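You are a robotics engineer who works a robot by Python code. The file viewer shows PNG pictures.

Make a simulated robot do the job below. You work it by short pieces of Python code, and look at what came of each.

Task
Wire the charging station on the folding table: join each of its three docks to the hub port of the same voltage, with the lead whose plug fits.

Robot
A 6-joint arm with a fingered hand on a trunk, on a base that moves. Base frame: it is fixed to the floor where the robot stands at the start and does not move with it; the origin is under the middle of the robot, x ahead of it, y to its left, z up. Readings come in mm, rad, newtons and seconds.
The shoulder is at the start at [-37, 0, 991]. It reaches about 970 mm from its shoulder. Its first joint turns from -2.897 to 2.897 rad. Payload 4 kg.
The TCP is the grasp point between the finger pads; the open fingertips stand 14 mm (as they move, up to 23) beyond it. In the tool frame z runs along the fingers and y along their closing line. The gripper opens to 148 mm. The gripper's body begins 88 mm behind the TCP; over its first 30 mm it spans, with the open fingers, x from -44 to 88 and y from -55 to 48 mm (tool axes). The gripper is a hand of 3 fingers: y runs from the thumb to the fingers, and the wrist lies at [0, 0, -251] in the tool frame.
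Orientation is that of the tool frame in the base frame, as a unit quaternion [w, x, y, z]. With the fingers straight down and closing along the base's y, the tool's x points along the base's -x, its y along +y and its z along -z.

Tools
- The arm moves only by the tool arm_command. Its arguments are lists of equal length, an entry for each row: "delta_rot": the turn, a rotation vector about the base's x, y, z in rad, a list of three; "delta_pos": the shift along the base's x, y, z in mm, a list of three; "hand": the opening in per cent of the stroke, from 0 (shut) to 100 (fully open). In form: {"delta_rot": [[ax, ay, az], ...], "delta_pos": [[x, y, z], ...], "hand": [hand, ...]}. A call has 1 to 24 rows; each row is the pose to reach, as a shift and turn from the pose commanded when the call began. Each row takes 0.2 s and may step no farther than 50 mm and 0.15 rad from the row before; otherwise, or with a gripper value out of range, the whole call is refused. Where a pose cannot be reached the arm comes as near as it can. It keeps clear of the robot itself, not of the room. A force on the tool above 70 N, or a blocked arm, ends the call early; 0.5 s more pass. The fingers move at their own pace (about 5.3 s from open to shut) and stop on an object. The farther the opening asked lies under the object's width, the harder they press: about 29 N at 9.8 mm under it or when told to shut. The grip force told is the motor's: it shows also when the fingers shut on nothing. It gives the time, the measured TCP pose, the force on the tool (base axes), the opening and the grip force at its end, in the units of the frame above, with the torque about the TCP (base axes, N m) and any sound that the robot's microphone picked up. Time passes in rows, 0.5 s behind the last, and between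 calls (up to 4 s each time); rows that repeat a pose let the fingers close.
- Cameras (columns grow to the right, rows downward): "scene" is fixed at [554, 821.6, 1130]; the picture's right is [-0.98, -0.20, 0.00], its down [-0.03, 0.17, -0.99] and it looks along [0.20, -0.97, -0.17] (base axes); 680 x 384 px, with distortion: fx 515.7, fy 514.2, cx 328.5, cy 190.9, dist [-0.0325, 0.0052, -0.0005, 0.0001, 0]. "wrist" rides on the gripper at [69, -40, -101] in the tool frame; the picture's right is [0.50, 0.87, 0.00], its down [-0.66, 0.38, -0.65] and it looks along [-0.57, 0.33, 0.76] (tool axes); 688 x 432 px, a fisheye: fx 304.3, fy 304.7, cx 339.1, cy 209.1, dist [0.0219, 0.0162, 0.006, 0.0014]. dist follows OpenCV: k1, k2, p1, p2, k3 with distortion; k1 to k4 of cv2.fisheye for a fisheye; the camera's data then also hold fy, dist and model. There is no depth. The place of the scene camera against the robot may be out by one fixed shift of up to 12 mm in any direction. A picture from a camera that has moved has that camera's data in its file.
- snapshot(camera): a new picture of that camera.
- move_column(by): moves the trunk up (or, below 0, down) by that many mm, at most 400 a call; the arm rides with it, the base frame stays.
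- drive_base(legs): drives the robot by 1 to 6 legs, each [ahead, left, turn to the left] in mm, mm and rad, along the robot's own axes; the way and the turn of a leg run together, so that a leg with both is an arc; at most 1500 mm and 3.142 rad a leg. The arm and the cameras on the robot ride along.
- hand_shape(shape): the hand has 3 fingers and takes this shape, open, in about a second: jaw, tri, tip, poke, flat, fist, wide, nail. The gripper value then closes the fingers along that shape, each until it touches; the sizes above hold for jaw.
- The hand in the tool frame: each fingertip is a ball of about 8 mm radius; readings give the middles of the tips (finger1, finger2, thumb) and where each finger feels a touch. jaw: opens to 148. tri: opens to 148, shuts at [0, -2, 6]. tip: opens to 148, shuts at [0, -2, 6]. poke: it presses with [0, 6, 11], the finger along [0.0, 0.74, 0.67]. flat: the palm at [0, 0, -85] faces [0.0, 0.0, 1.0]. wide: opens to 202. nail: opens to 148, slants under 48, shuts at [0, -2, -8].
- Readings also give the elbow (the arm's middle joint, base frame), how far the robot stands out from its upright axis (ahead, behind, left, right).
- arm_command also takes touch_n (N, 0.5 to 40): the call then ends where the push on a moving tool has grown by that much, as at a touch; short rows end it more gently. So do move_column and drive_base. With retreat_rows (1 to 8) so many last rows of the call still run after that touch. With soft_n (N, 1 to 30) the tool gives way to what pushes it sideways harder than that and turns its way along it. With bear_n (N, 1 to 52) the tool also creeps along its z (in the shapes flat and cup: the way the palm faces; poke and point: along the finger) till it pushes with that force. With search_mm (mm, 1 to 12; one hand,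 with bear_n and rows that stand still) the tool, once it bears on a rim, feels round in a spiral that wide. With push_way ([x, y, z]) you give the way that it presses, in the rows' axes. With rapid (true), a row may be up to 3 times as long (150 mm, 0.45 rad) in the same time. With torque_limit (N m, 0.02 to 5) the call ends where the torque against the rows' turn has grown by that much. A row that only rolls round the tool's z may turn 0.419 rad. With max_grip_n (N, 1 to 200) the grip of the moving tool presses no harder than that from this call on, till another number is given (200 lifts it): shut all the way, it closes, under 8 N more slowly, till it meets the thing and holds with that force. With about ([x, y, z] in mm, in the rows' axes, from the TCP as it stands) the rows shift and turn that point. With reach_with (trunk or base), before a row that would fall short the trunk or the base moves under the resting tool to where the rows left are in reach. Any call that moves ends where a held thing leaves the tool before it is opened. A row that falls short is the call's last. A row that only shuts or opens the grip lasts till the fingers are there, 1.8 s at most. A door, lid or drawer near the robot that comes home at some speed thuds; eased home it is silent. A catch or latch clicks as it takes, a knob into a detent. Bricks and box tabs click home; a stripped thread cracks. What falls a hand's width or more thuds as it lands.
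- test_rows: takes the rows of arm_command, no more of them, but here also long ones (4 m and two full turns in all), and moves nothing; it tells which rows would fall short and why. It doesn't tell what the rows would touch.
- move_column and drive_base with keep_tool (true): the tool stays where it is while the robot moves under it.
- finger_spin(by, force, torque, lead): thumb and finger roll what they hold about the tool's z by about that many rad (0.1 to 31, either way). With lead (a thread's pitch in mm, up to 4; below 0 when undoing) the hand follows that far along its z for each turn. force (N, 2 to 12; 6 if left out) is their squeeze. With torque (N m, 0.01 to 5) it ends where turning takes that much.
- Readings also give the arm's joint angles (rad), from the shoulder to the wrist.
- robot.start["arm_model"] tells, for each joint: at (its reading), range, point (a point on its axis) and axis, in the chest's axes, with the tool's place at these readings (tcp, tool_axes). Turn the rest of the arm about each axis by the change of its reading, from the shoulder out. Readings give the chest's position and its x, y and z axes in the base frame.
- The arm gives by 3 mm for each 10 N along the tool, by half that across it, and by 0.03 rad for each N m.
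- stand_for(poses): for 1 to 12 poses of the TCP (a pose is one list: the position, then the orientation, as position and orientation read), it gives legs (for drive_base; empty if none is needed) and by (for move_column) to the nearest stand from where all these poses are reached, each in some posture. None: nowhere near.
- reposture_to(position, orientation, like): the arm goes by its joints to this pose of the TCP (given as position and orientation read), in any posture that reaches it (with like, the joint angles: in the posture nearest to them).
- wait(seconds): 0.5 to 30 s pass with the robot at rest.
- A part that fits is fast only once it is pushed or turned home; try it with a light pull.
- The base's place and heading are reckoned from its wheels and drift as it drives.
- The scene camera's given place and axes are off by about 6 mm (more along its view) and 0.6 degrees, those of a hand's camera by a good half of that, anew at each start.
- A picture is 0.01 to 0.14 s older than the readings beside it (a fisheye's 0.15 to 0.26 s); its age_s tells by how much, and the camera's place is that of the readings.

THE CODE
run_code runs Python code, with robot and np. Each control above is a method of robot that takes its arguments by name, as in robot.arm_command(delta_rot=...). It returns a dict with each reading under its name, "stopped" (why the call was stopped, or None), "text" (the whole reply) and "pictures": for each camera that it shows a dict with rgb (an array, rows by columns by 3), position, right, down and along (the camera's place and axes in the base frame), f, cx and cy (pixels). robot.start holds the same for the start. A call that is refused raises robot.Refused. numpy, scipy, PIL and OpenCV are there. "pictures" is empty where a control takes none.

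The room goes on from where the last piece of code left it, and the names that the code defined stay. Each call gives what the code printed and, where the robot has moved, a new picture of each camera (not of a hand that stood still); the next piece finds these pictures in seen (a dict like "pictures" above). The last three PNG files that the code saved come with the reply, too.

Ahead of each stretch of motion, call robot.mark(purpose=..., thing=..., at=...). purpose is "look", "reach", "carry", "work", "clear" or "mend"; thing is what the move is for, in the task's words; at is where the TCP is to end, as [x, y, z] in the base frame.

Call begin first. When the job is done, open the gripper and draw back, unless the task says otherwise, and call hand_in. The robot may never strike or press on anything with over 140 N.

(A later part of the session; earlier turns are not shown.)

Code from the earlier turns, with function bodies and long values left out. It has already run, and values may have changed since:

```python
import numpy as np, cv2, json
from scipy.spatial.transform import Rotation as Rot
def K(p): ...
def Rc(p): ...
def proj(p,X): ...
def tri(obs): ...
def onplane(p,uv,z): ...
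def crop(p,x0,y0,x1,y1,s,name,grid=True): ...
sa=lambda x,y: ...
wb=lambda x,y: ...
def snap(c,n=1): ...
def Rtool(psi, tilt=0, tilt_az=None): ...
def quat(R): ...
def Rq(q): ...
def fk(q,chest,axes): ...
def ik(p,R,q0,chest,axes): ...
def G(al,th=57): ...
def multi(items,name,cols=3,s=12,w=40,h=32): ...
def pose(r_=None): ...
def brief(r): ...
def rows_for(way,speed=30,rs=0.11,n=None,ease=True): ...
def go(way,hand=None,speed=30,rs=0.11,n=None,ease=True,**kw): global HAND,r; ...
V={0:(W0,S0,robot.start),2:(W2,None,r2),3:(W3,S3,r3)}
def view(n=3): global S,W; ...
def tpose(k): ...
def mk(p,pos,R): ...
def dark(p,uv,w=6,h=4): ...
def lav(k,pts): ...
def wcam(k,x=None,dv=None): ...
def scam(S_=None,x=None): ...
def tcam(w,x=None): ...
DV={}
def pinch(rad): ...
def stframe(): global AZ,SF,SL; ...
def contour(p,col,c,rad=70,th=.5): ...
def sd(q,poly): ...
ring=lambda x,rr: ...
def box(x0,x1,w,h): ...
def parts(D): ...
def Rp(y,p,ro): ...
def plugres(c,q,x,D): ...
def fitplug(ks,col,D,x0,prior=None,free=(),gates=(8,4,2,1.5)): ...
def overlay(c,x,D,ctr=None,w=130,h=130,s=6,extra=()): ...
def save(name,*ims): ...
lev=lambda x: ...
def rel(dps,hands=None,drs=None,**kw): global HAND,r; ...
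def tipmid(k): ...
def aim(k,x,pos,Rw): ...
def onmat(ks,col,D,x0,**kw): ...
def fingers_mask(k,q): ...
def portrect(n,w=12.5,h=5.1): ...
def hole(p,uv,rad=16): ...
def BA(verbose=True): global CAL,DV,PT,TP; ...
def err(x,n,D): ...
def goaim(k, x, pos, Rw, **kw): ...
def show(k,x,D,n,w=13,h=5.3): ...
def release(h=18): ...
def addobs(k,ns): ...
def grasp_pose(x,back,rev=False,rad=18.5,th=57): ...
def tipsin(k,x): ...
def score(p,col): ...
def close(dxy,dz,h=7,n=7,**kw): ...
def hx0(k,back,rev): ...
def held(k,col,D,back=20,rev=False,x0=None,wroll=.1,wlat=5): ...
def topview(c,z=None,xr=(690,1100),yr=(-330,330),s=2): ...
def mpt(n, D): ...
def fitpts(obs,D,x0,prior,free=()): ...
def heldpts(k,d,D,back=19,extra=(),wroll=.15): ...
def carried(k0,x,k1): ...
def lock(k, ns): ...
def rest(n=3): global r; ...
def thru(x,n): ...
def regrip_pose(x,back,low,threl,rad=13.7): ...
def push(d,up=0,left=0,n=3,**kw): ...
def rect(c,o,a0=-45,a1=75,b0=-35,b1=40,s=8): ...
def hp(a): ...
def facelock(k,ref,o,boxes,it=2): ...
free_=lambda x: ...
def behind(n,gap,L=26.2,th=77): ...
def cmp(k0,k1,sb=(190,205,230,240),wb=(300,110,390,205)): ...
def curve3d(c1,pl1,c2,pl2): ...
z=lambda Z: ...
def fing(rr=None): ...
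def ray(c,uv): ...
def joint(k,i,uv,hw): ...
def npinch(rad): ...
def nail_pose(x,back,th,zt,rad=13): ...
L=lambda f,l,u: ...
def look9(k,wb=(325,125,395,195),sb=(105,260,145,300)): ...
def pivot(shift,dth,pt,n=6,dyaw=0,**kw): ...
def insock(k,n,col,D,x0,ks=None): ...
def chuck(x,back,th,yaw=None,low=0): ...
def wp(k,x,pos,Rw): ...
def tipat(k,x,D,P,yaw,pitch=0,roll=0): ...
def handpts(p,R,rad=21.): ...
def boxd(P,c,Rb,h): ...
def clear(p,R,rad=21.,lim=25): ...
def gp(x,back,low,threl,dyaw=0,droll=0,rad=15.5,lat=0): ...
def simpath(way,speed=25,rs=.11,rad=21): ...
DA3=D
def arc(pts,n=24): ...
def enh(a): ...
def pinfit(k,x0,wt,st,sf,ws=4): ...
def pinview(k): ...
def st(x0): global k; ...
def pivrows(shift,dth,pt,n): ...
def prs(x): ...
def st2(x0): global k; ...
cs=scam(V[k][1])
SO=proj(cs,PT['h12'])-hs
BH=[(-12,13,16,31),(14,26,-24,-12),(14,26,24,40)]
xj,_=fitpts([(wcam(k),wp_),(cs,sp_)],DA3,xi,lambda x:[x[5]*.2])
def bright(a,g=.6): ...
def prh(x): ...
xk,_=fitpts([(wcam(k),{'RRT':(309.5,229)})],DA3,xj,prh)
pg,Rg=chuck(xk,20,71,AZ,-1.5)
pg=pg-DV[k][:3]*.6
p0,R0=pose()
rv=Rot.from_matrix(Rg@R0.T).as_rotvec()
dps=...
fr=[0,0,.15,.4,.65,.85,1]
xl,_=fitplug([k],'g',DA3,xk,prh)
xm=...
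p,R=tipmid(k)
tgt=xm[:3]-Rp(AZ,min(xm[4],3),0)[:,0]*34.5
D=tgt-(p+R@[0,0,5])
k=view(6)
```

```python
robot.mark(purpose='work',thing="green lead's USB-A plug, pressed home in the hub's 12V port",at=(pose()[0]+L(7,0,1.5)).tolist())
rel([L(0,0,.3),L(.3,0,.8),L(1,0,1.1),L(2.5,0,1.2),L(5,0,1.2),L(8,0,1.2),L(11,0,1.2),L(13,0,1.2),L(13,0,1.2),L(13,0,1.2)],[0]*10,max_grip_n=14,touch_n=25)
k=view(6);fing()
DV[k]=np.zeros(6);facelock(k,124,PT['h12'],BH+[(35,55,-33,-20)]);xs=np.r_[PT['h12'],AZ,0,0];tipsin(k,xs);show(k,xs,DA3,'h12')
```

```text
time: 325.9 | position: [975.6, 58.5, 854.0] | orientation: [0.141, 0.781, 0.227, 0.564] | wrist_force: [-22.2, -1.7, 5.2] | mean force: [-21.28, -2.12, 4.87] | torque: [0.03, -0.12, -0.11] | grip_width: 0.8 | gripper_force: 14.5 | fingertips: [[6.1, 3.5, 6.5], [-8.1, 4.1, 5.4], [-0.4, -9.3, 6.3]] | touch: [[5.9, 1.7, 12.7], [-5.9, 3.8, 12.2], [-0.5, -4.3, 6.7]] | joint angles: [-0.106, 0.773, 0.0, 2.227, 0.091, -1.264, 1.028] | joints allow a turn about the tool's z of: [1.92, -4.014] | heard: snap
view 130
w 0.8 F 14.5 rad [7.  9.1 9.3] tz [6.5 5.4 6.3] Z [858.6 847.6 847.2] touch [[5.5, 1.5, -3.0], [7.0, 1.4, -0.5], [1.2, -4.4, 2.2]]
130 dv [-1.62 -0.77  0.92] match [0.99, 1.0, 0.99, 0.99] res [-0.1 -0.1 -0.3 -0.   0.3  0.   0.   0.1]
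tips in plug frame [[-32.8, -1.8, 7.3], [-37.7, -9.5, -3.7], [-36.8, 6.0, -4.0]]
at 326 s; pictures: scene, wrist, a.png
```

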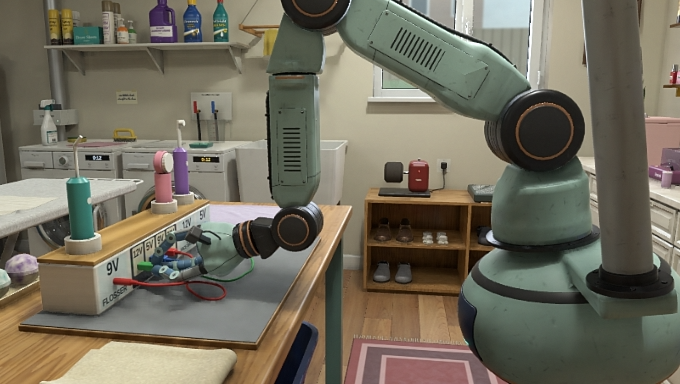

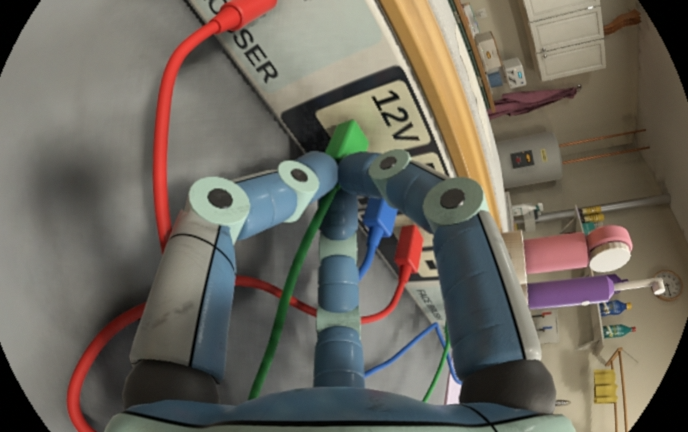

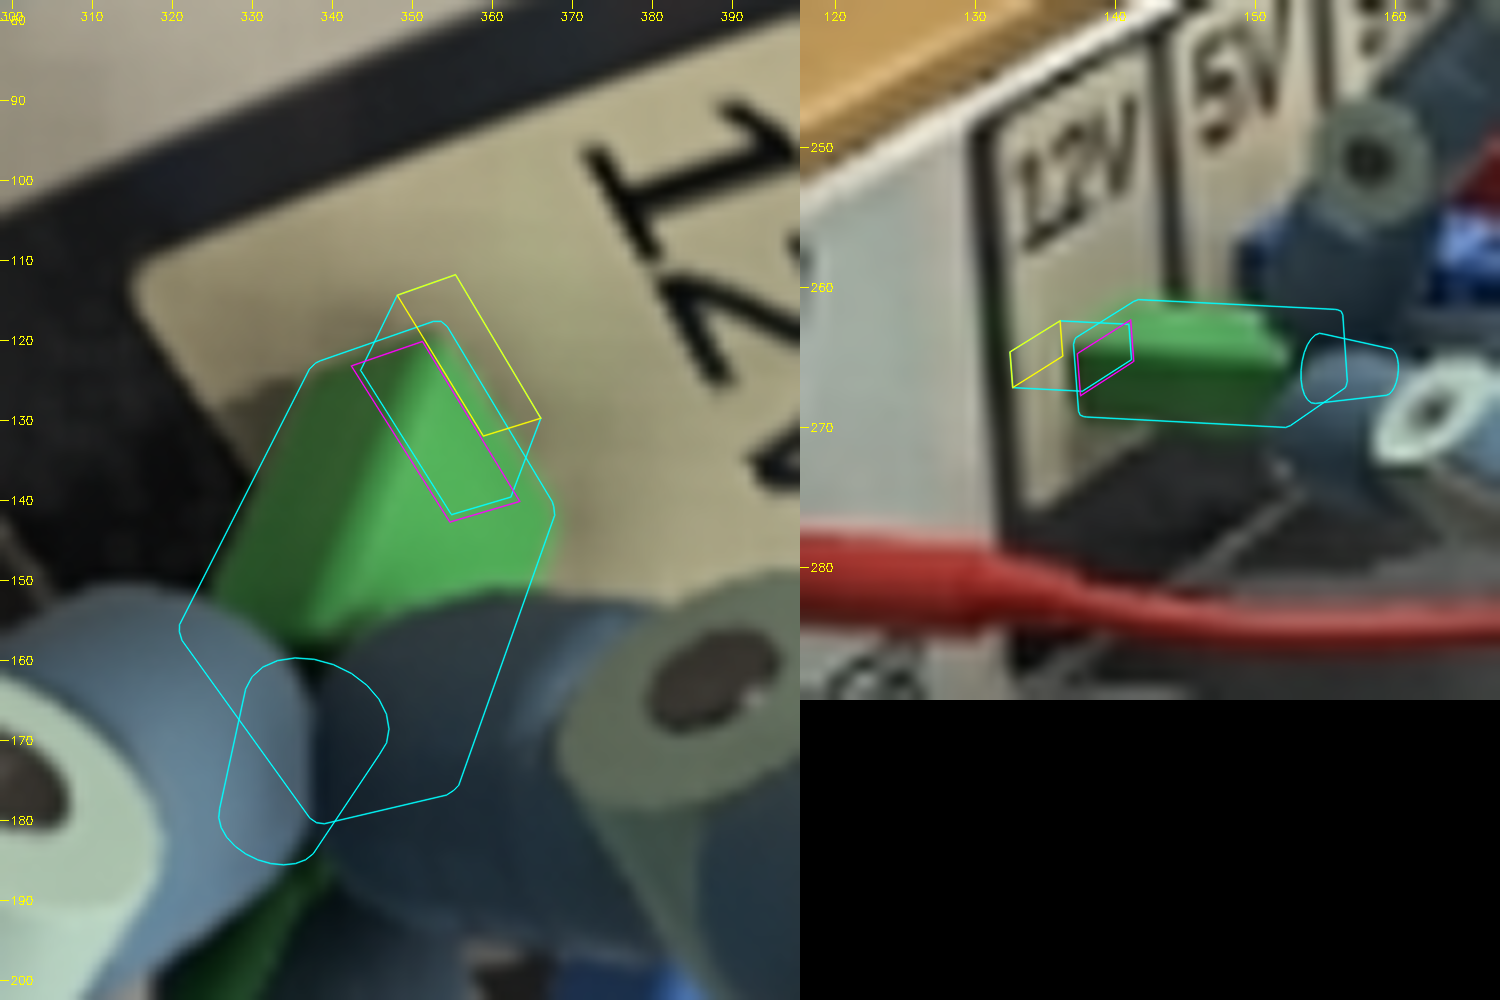

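```python
robot.mark(purpose='work',thing="green lead's USB-A plug, light pull to check",at=(pose()[0]-SF*2).tolist())
push(-10.6,.6,0,n=4)
k=view(6);fing()
DV[k]=np.zeros(6);facelock(k,124,PT['h12'],BH+[(35,55,-33,-20)]);tipsin(k,xs);show(k,xs,DA3,'h12')
```

```text
time: 327.2 | position: [974.1, 59.3, 853.8] | orientation: [0.141, 0.779, 0.227, 0.567] | wrist_force: [-0.2, -0.3, 3.3] | mean force: [0.57, -0.03, 2.96] | torque: [-0.01, -0.14, -0.05] | grip_width: 0.7 | gripper_force: 13.9 | fingertips: [[7.0, 4.8, 6.1], [-8.6, 4.9, 6.0], [-0.4, -9.3, 6.3]] | touch: [[6.7, 3.5, 14.4], [-3.6, 2.9, 9.0], [-1.2, -3.8, 6.1]] | joint angles: [-0.106, 0.773, 0.0, 2.239, 0.087, -1.279, 1.03] | joints allow a turn about the tool's z of: [1.92, -4.014]
view 131
w 0.7 F 13.9 rad [8.5 9.9 9.3] tz [6.1 6.  6.3] Z [859.9 847.2 847. ] touch [[7.6, 1.0, -3.5], [3.9, 4.2, 2.2], [0.5, -5.2, 2.0]]
131 dv [-0.96 -0.83  0.51] match [0.99, 1.0, 0.99, 0.99] res [-0.1 -0.1 -0.1  0.   0.3 -0.  -0.   0.2]
tips in plug frame [[-33.2, -1.7, 9.0], [-37.5, -9.6, -3.7], [-37.2, 6.8, -3.9]]
at 327 s; pictures: scene, wrist, a.png
```

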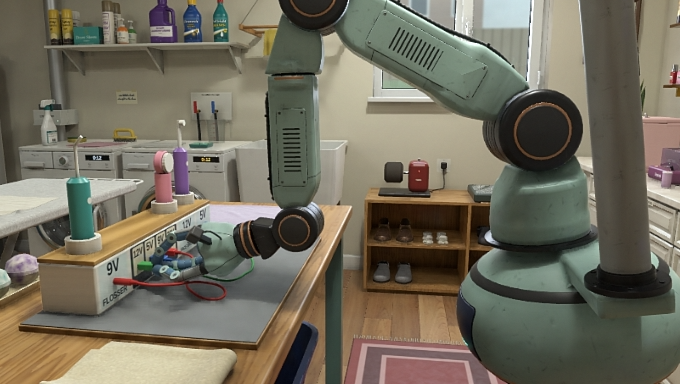

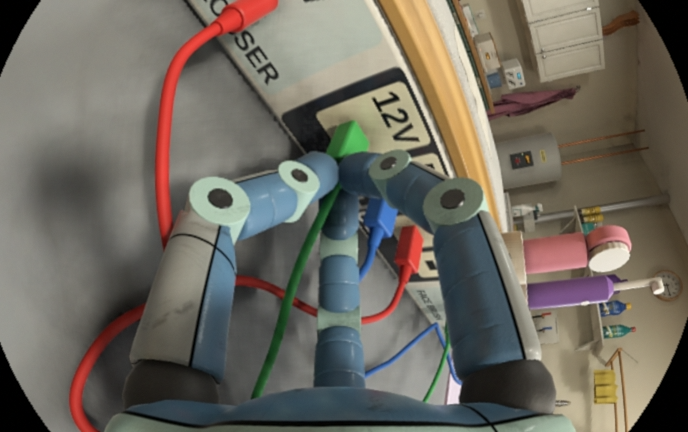

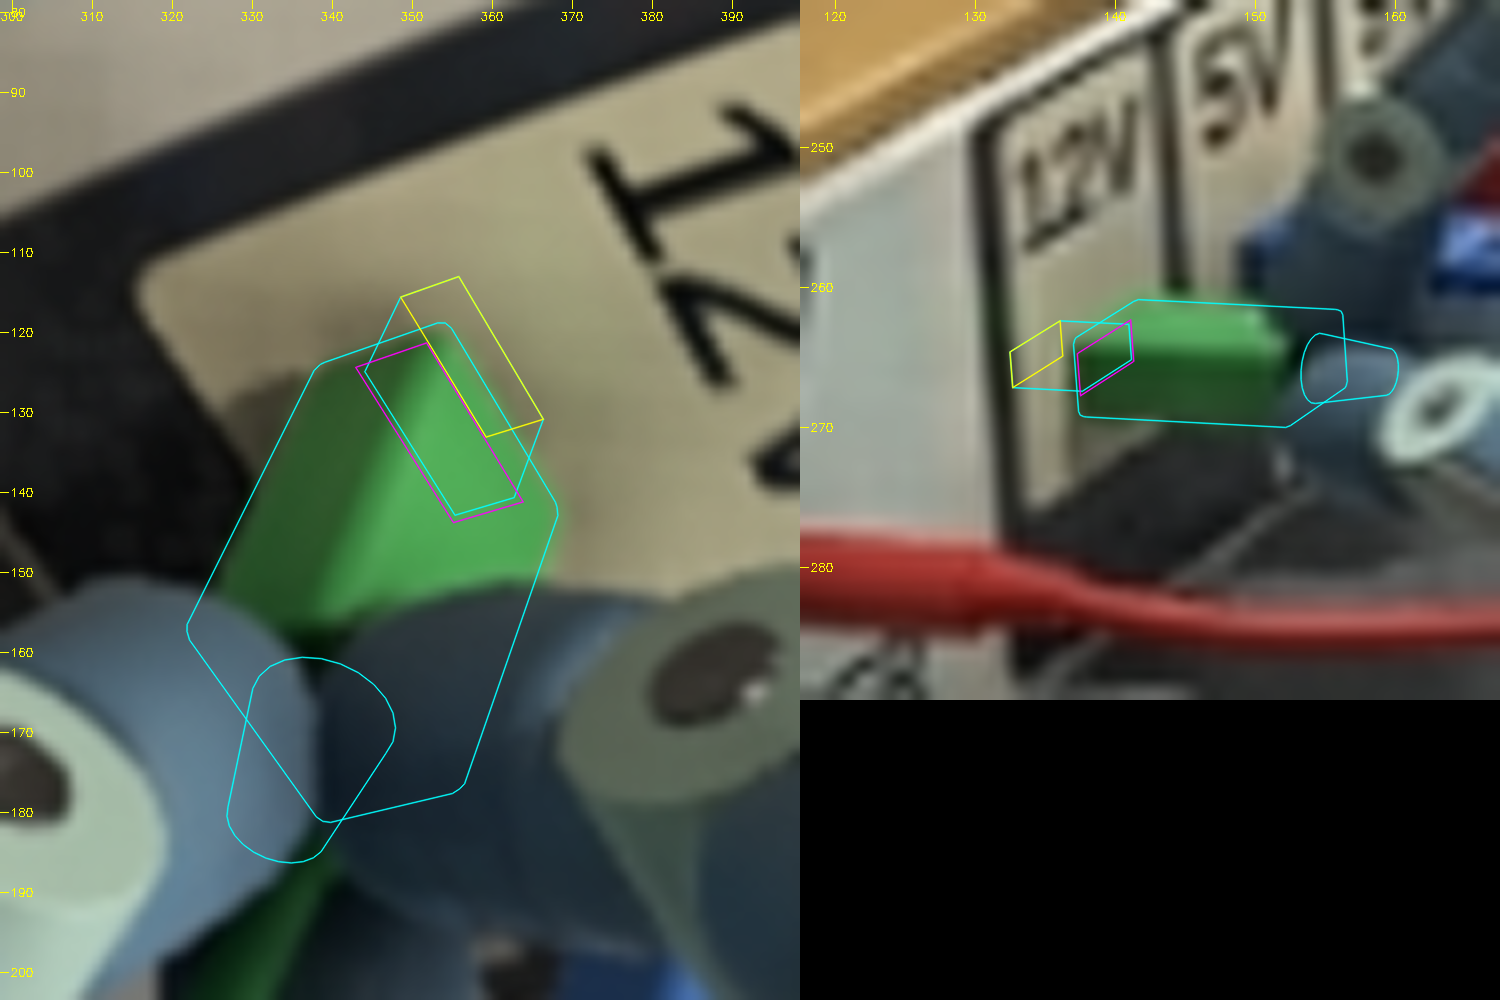

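```python
push(-1.3,.7,0,n=1)
k=view(6);fing()
DV[k]=np.zeros(6);facelock(k,124,PT['h12'],BH+[(35,55,-33,-20)]);tipsin(k,xs);show(k,xs,DA3,'h12')
```

```text
time: 327.9 | position: [973.7, 59.7, 854.1] | orientation: [0.14, 0.779, 0.227, 0.568] | wrist_force: [3.1, 0.0, 2.9] | mean force: [4.12, -0.47, 3.19] | torque: [0.07, -0.17, -0.05] | grip_width: 0.6 | gripper_force: 13.9 | fingertips: [[7.0, 4.8, 6.1], [-8.6, 4.9, 6.0], [0.1, -8.0, 5.4]] | touch: [[5.7, 3.3, 14.9], [-3.6, 2.8, 7.8], [-1.3, -2.2, 5.7]] | joint angles: [-0.108, 0.771, 0.0, 2.241, 0.089, -1.283, 1.028] | joints allow a turn about the tool's z of: [1.92, -4.014]
view 132
w 0.6 F 13.9 rad [8.5 9.9 8. ] tz [6.1 6.  5.4] Z [860.2 847.5 848.7] touch [[7.8, 0.6, -4.6], [2.7, 4.3, 2.5], [0.8, -5.7, 1.5]]
132 dv [-1.15 -0.84  0.45] match [0.99, 1.0, 0.99, 0.99] res [-0.  -0.1 -0.2  0.1  0.2 -0.1  0.1  0.2]
tips in plug frame [[-33.6, -1.2, 9.5], [-38.0, -9.1, -3.2], [-38.2, 6.4, -2.1]]
at 328 s; pictures: scene, wrist, a.png
```

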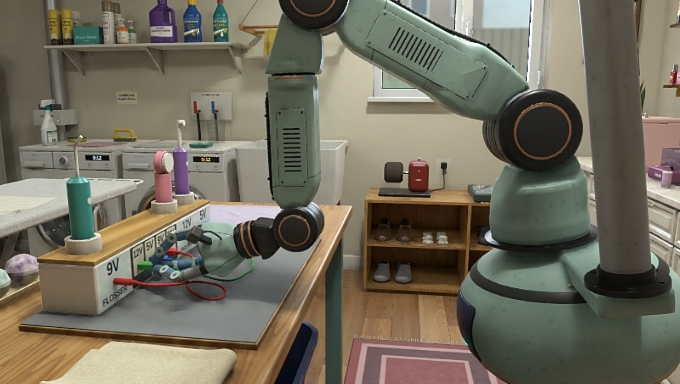

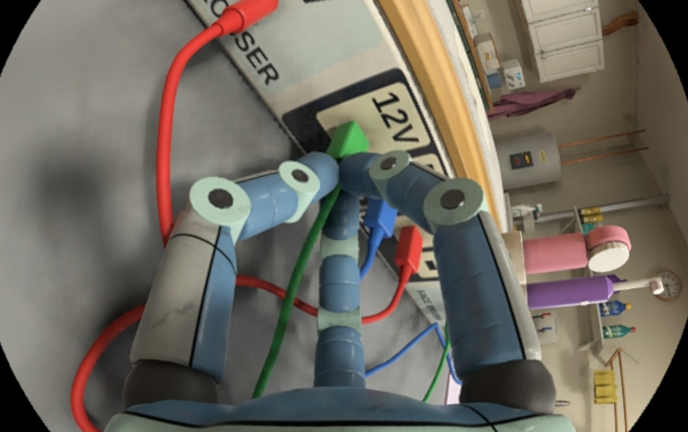

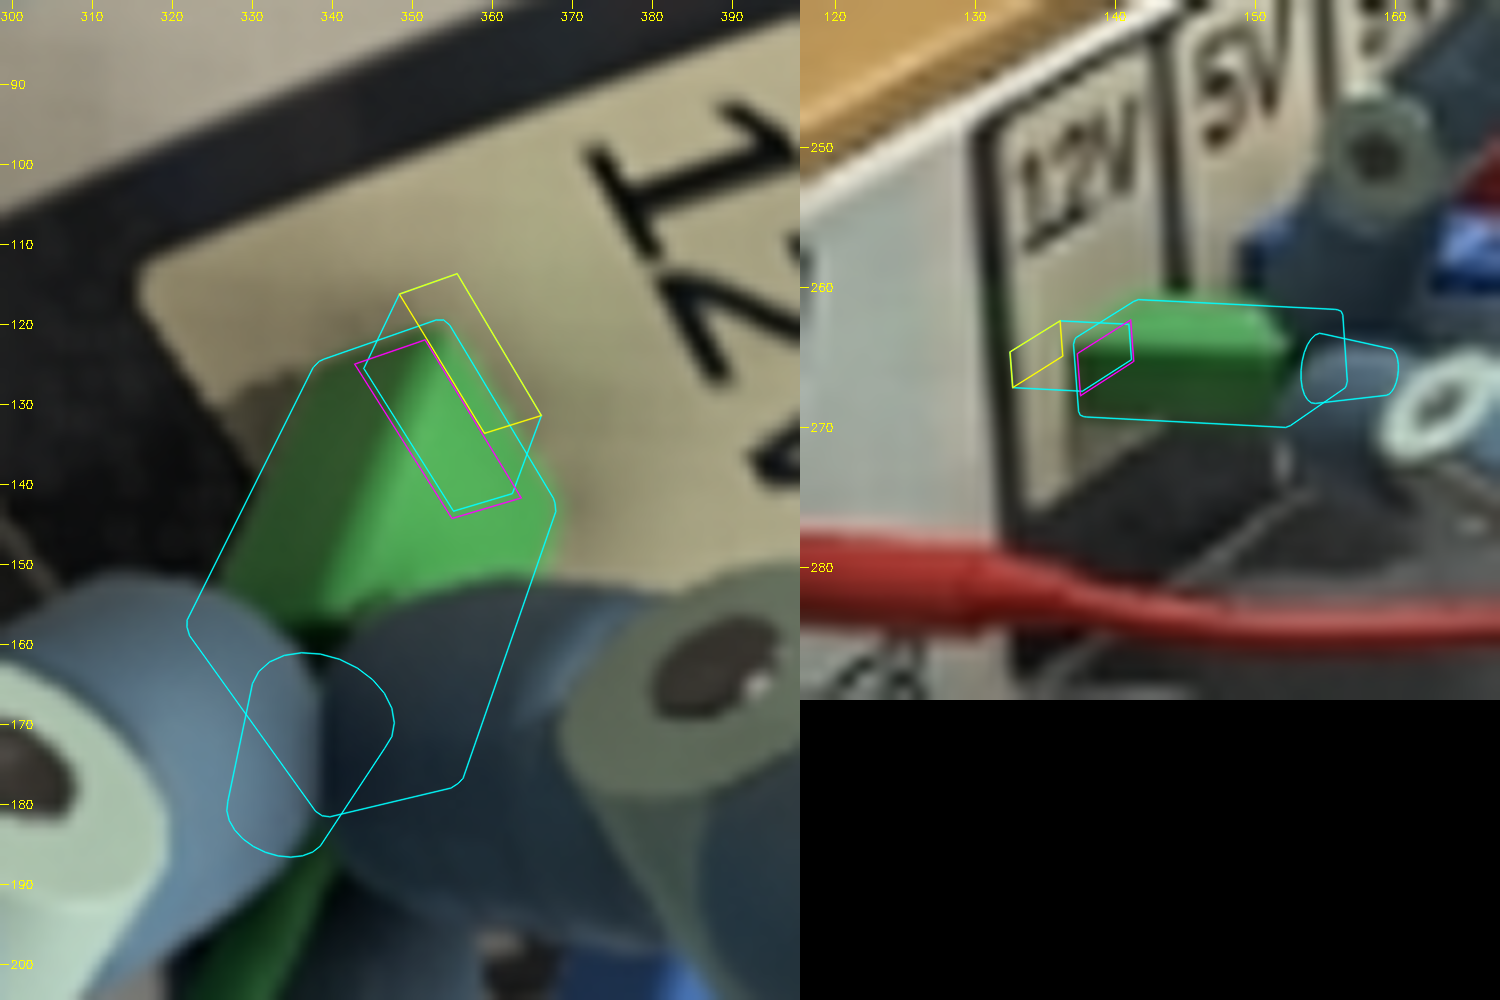

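```python
robot.mark(purpose='clear',thing="green lead's USB-A plug, seated",at=[850,20,990])
rel([L(1,0,0),L(1,0,.3),L(.5,0,1),L(-2,0,5),L(-6,0,13),L(-13,0,25),L(-22,0,38)],[14,14,14,14,15,17,20])
k=view(3);fing()
save('a.png',crop(V[k][1],90,190,290,320,7,'/tmp/t.jpg'))
```

```text
time: 329.8 | position: [949.1, 57.7, 889.7] | orientation: [0.14, 0.781, 0.229, 0.565] | wrist_force: [1.7, 0.5, 0.3] | torque: [-0.02, 0.02, 0.02] | grip_width: 30.9 | gripper_force: 0.0 | fingertips: [[20.5, 11.5, 6.1], [-19.6, 11.7, 5.5], [0.3, -23.3, 6.2]] | joint angles: [-0.11, 0.651, 0.0, 2.358, 0.091, -1.271, 1.028] | joints allow a turn about the tool's z of: [1.92, -4.014]
view 133
w 30.9 F 0.0 rad [23.5 22.8 23.3] tz [6.1 5.5 6.2] Z [910.  877.5 876.8] touch None
at 330 s; pictures: scene, wrist, a.png
```

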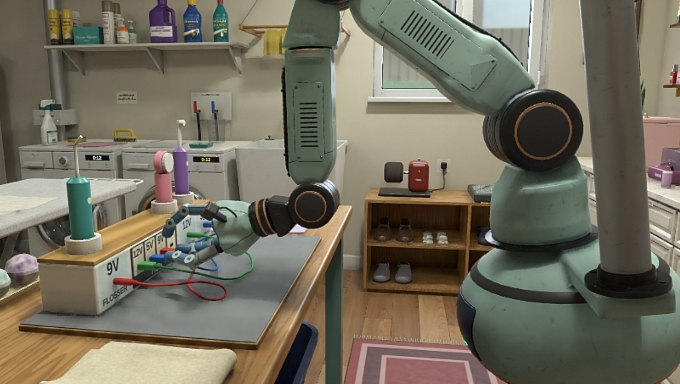

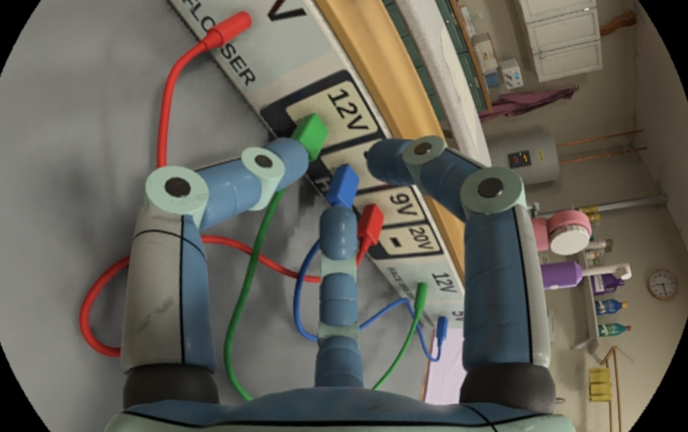

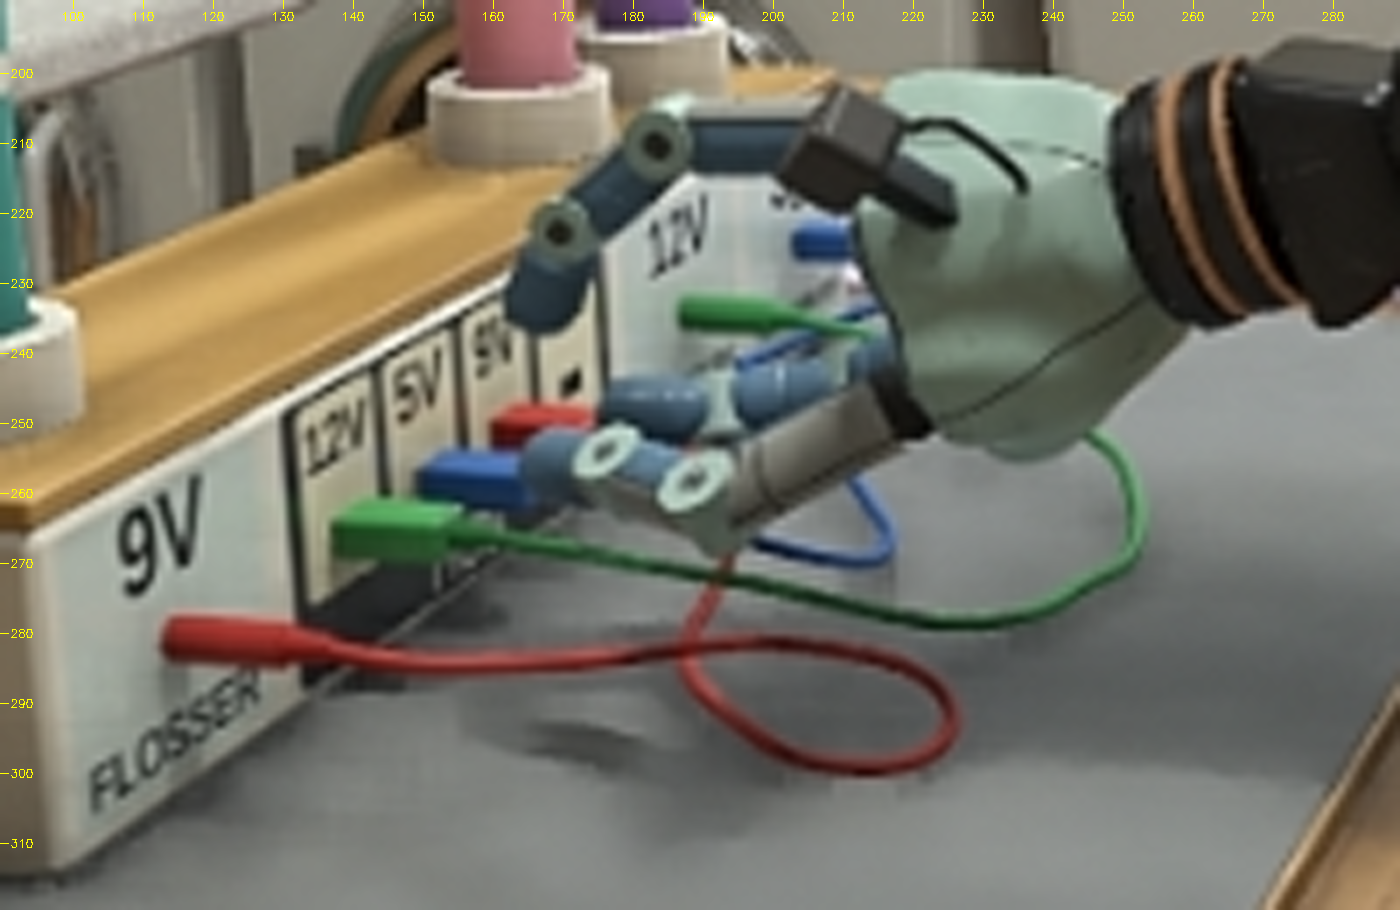

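```python
way=[((850,30,1010),G(AZ,50))]
dp,dr=rows_for(way,20,.11,16)
print(robot.test_rows(delta_pos=dp,delta_rot=dr,hand=[100.]*len(dp))['text'][:200])
robot.mark(purpose='clear',thing="the wired charging station",at=[850,30,1010])
go(way,100,n=20,max_grip_n=200)
k=rest(8)
save('a.png',crop(V[k][1],90,190,290,320,7,'/tmp/t.jpg'))
save('b.png',np.rot90(crop(V[k][0],200,30,520,400,4,'/tmp/t.jpg',False)))
save('c.png',crop(V[min(V)][1],0,100,400,384,2,'/tmp/t.jpg'),crop(V[k][1],0,100,400,384,2,'/tmp/t.jpg'))
```

```text
every row is in reach
fingertips at the last pose, as now bent (base frame): [[871.0, 30.0, 1026.0], [849.0, 11.0, 999.0], [848.0, 50.0, 999.0]]
time: 334.3 | position: [850.0, 30.5, 1013.8] | orientation: [0.099, 0.871, 0.25, 0.412] | wrist_force: [-0.3, -0.5, 0.5] | torque: [0.01, 0.0, 0.0] | grip_width: 146.5 | gripper_force: 0.0 | fingertips: [[71.7, 40.7, 5.7], [-71.8, 40.7, 6.2], [-0.7, -82.2, 5.3]] | joint angles: [-0.052, -0.075, 0.0, 2.552, 0.073, -0.372, 0.998] | joints allow a turn about the tool's z of: [1.92, -4.014]
time: 334.8 | position: [850.0, 30.5, 1013.7] | orientation: [0.099, 0.871, 0.25, 0.412] | wrist_force: [0.4, -0.5, -0.5] | mean force: [0.15, 0.02, 0.08] | torque: [0.0, 0.02, 0.0] | grip_width: 146.5 | gripper_force: 0.0 | fingertips: [[71.7, 40.7, 5.7], [-71.8, 40.7, 6.2], [-0.7, -82.2, 5.3]] | joint angles: [-0.052, -0.075, 0.0, 2.552, 0.073, -0.372, 0.998]
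view 134
at 335 s; pictures: scene, wrist, a.png, b.png, c.png
```

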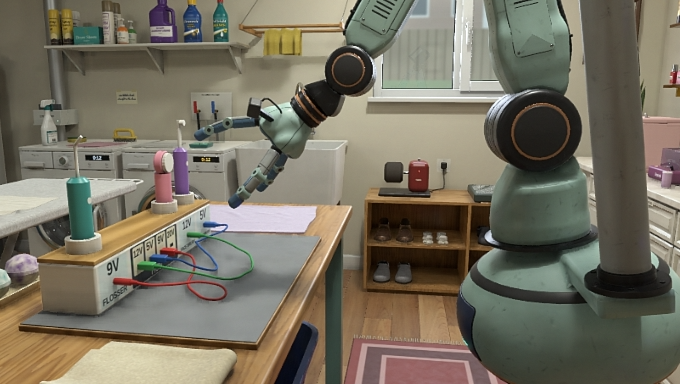

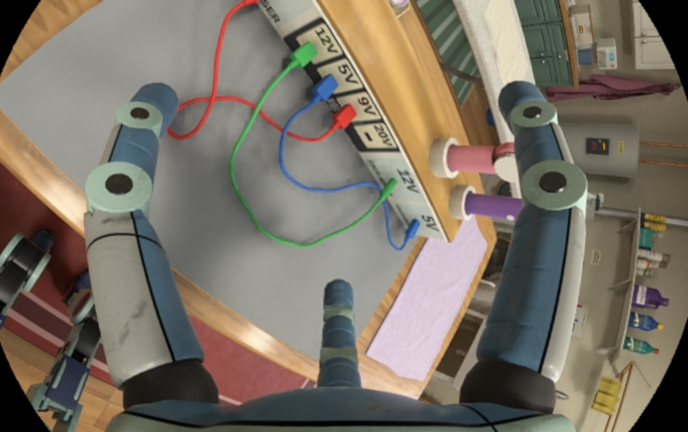

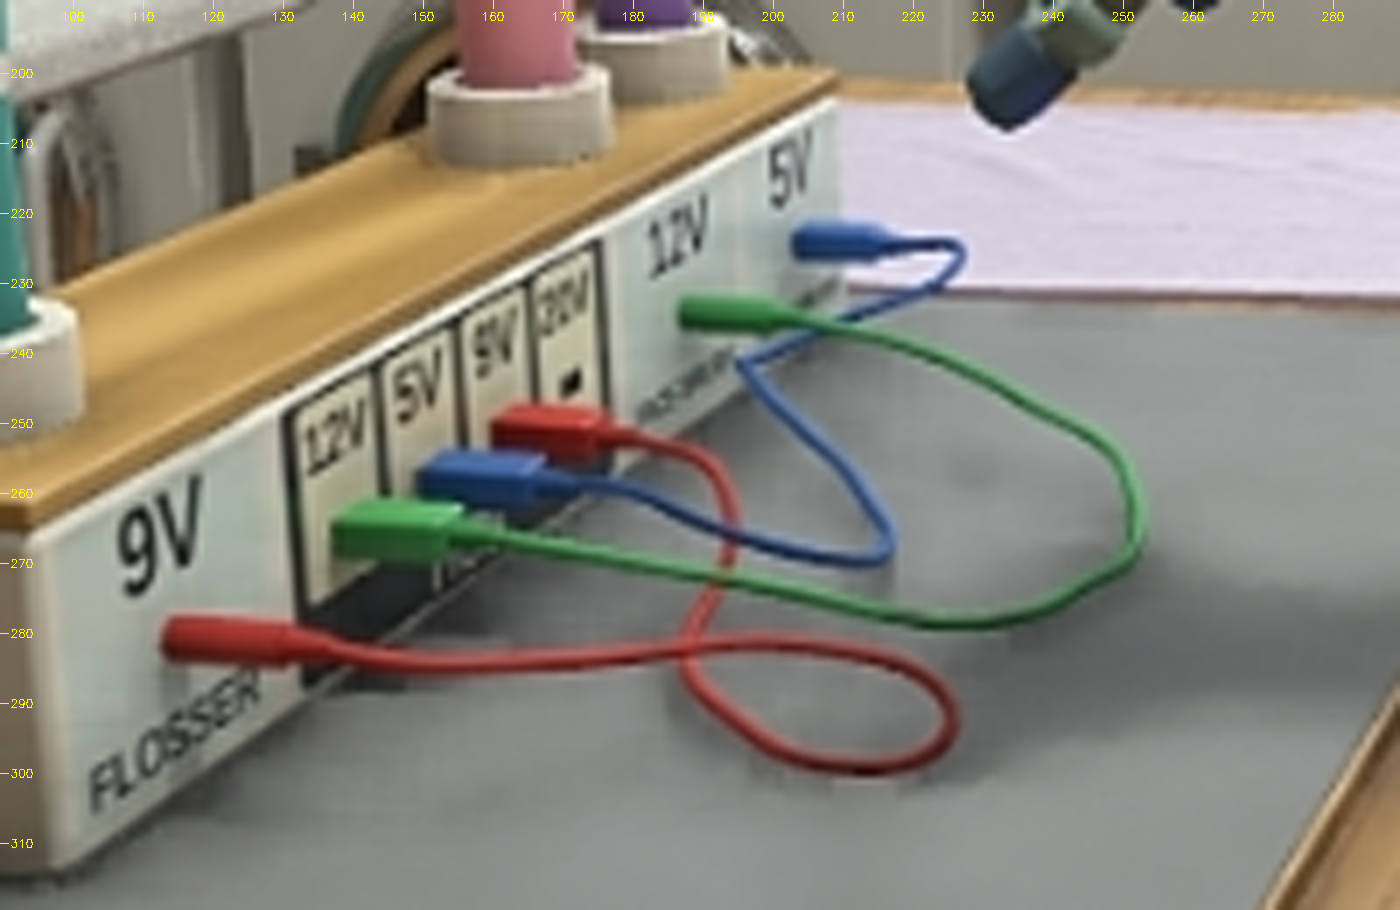

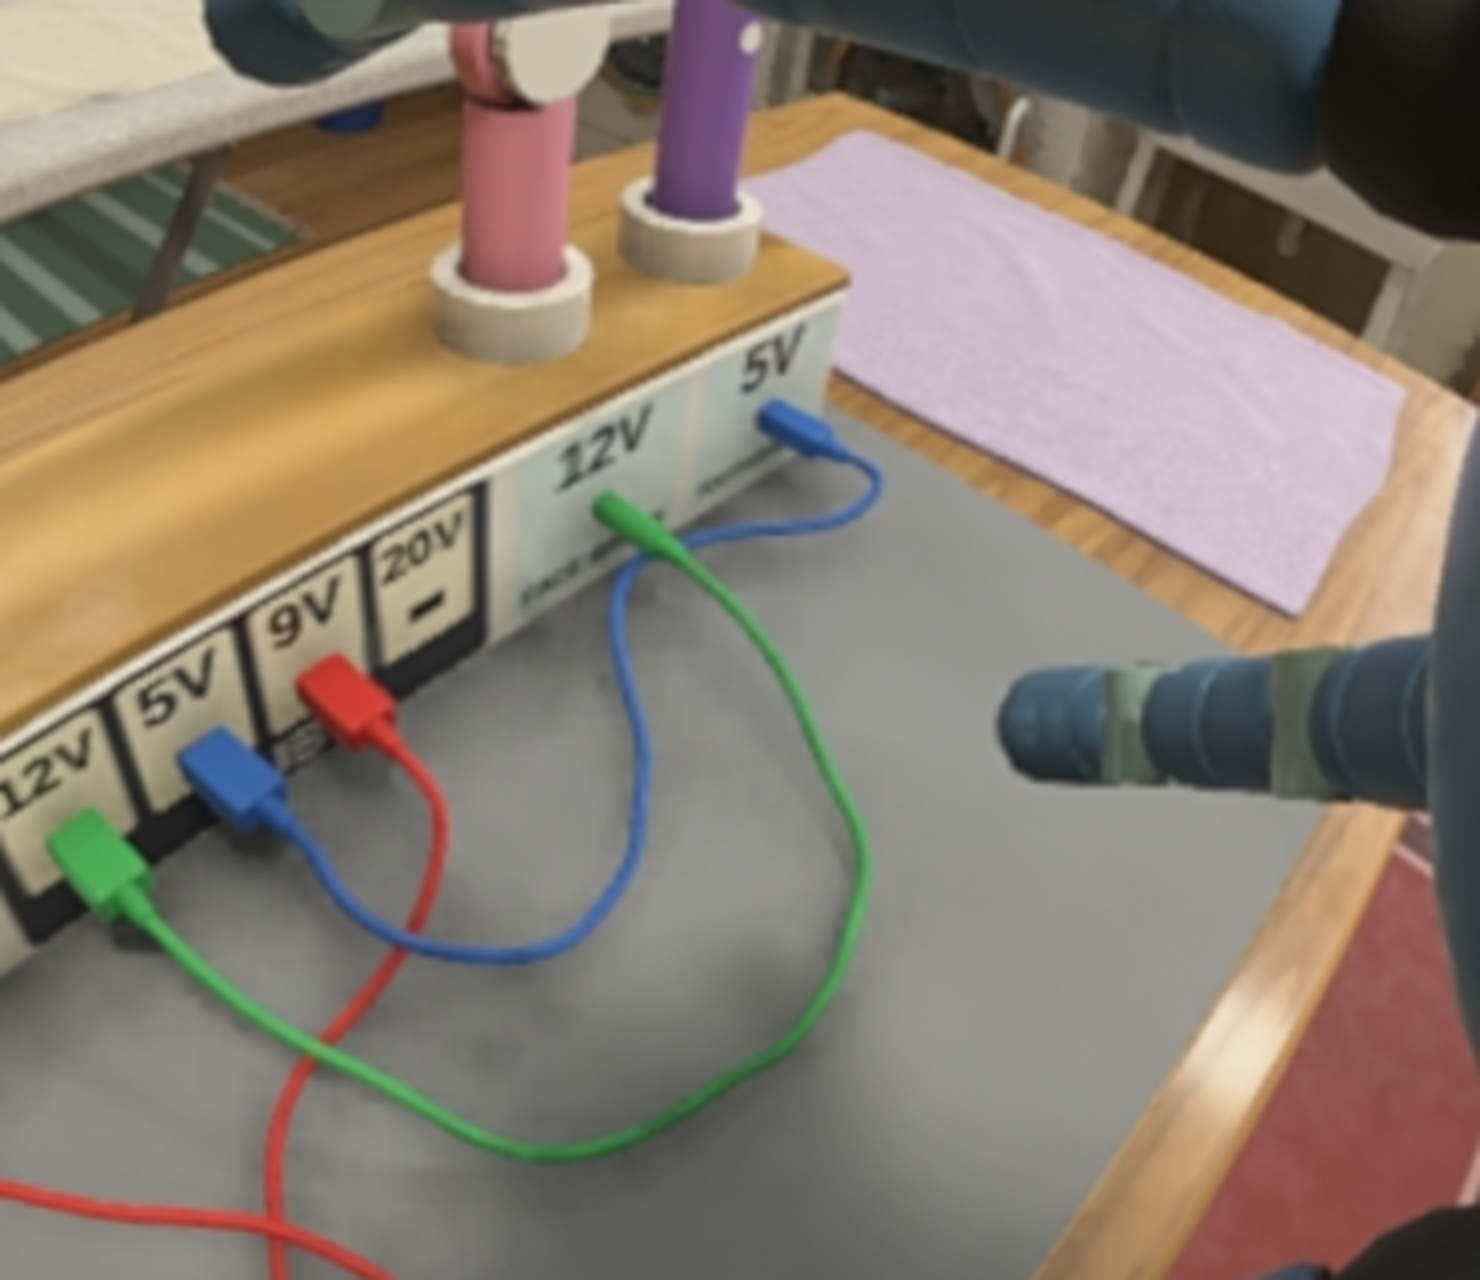

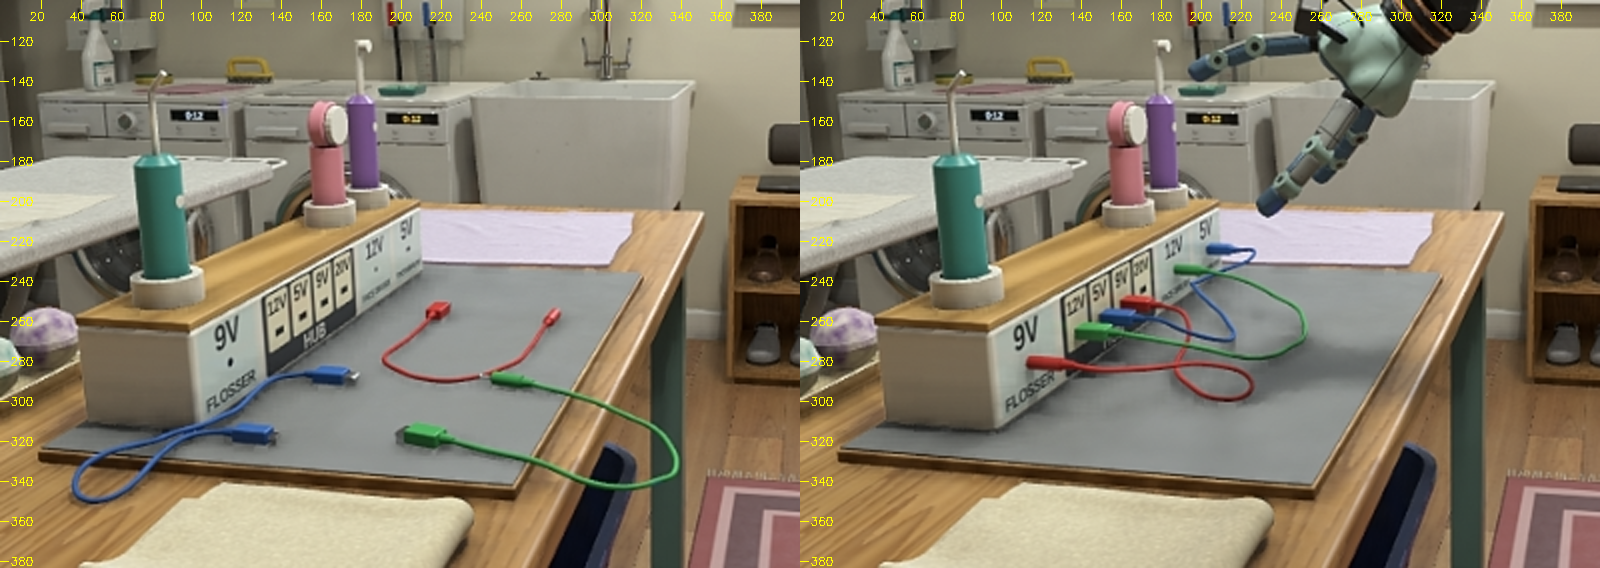

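```python
a=np.vstack([crop(V[kk][1],105,215,225,290,12,'/tmp/t.jpg') for kk in (102,134)])
save('a.png',a)
for nm,row,c0,c1 in [('blue hub',257,145,170),('red hub',250,157,180),('blue dock',224,199,218),('red dock',280,109,134)]:
    for kk in (102,134): print(nm,kk,V[kk][1]['rgb'][row,c0:c1,1])
```

```text
blue hub 102 [ 66 165 159 147  95  55  64  71  79  86  91  96 101 106 109 113 117 118 133 151 115 107  90  74  54]
blue hub 134 [ 92 151 142 130  81  53  56  61  66  68  72  76  83  87  92  94  96  99 100 116 120  94  90  86  81]
red hub 102 [149 151 138  80  43  44  49  51  55  60  64  69  71  73  76  79  93 113  91  76  92 148 159]
red hub 134 [157 154 126  53  36  40  43  46  51  56  62  67  70  71  75  77 103  98  70  66  96 145 150]
blue dock 102 [167 159 158 143  70  46  54  54  58  60  62  63  62  62  60  61  76  83  81]
blue dock 134 [166 159 157 137  61  47  52  54  58  58  60  60  61  61  60  67  80  84  82]
red dock 102 [165 159 154 146  89  41  40  42  44  45  46  45  47  50  52  54  55  54  55  57  60  49  70  77  77]
red dock 134 [164 158 155 142  75  41  41  42  43  45  46  46  49  52  53  54  56  56  58  59  60  54  71  74  72]
at 335 s; pictures: a.png
```

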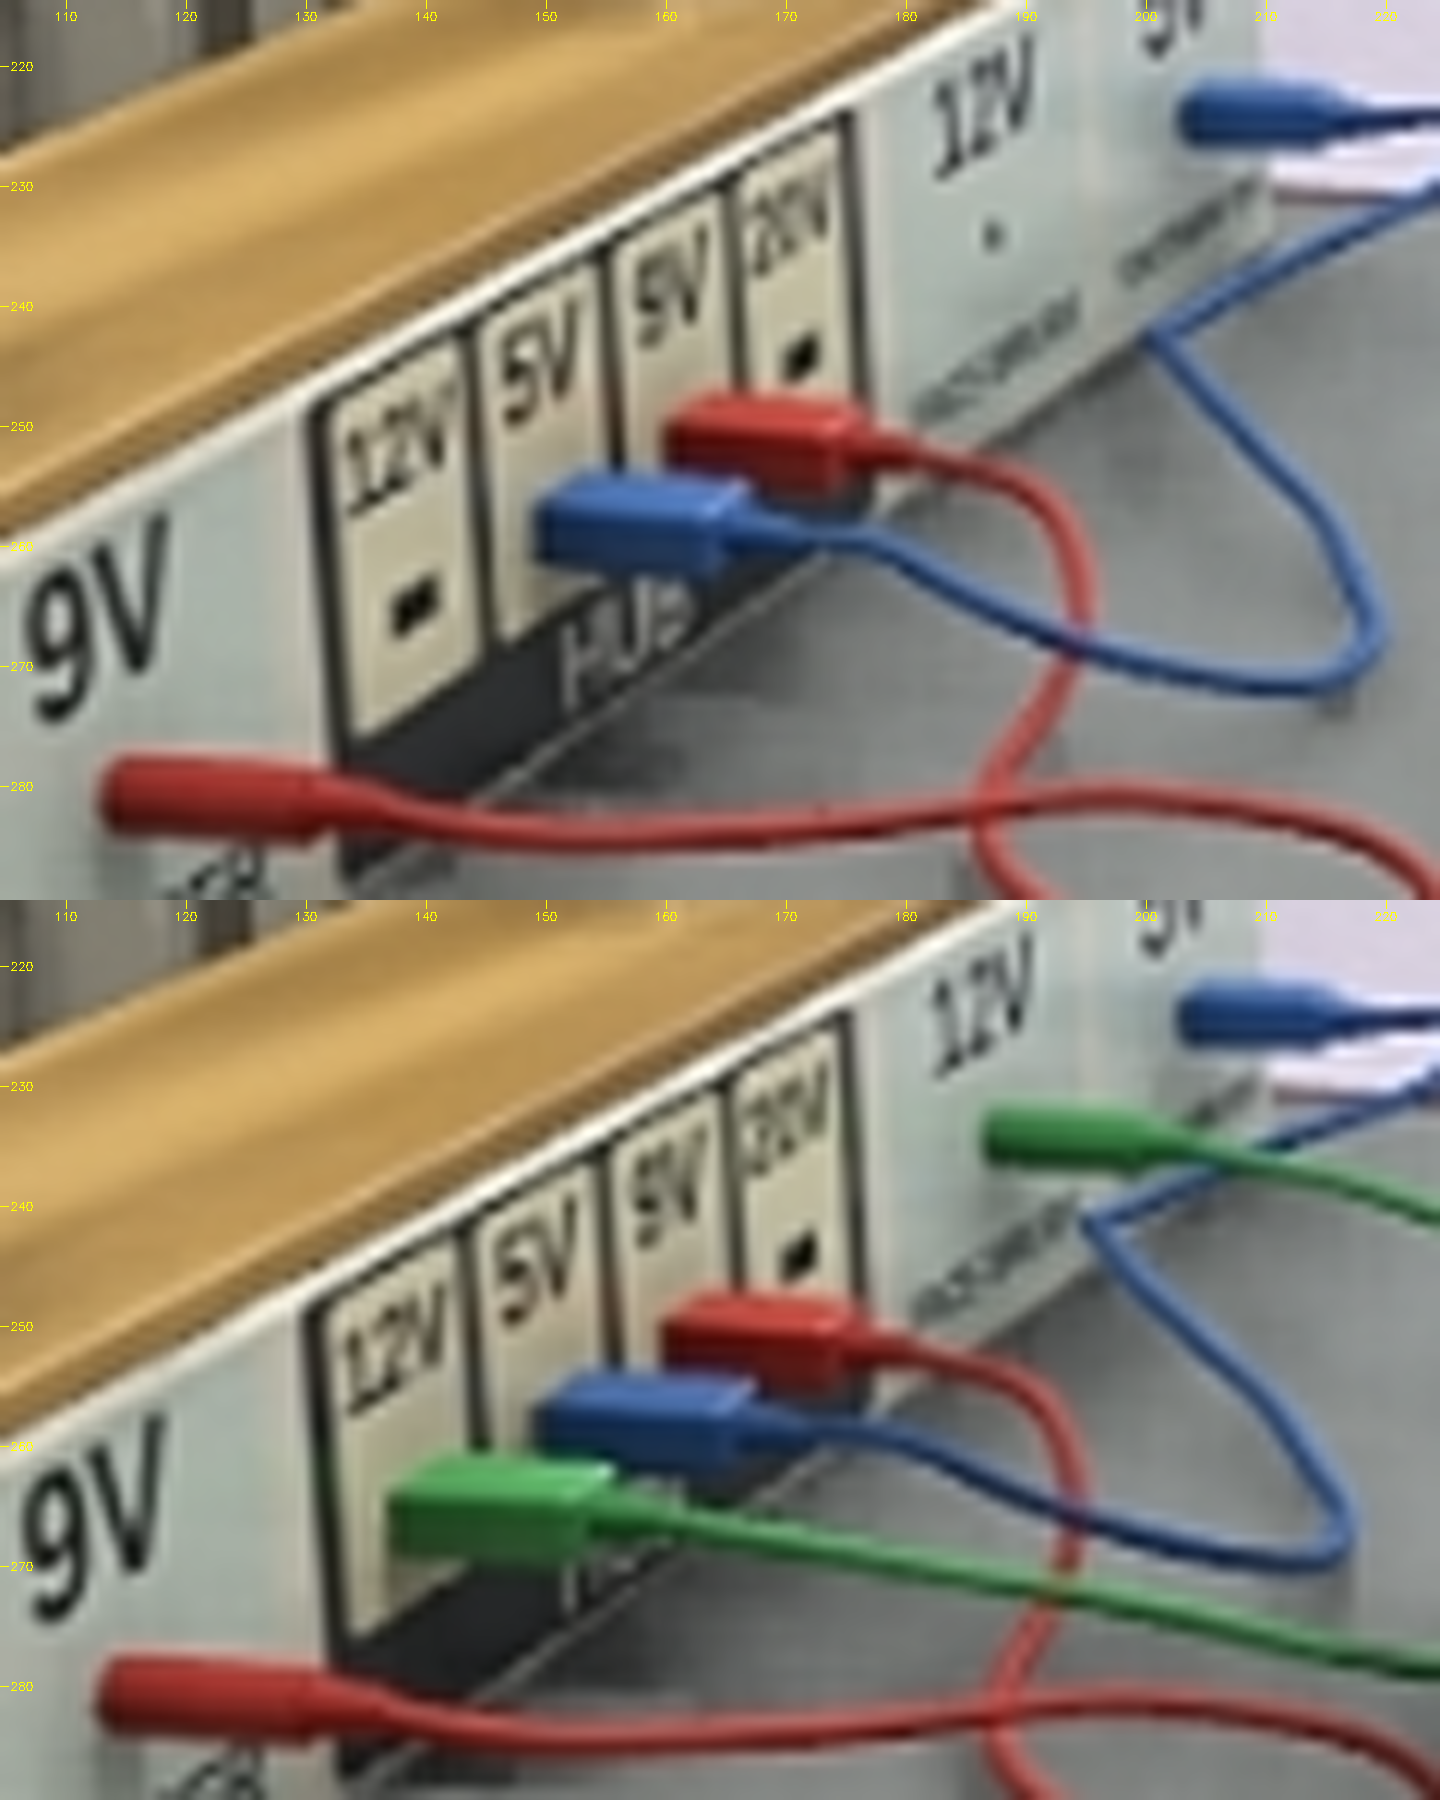

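Request:
hand_in()

```text
Handed in.
```

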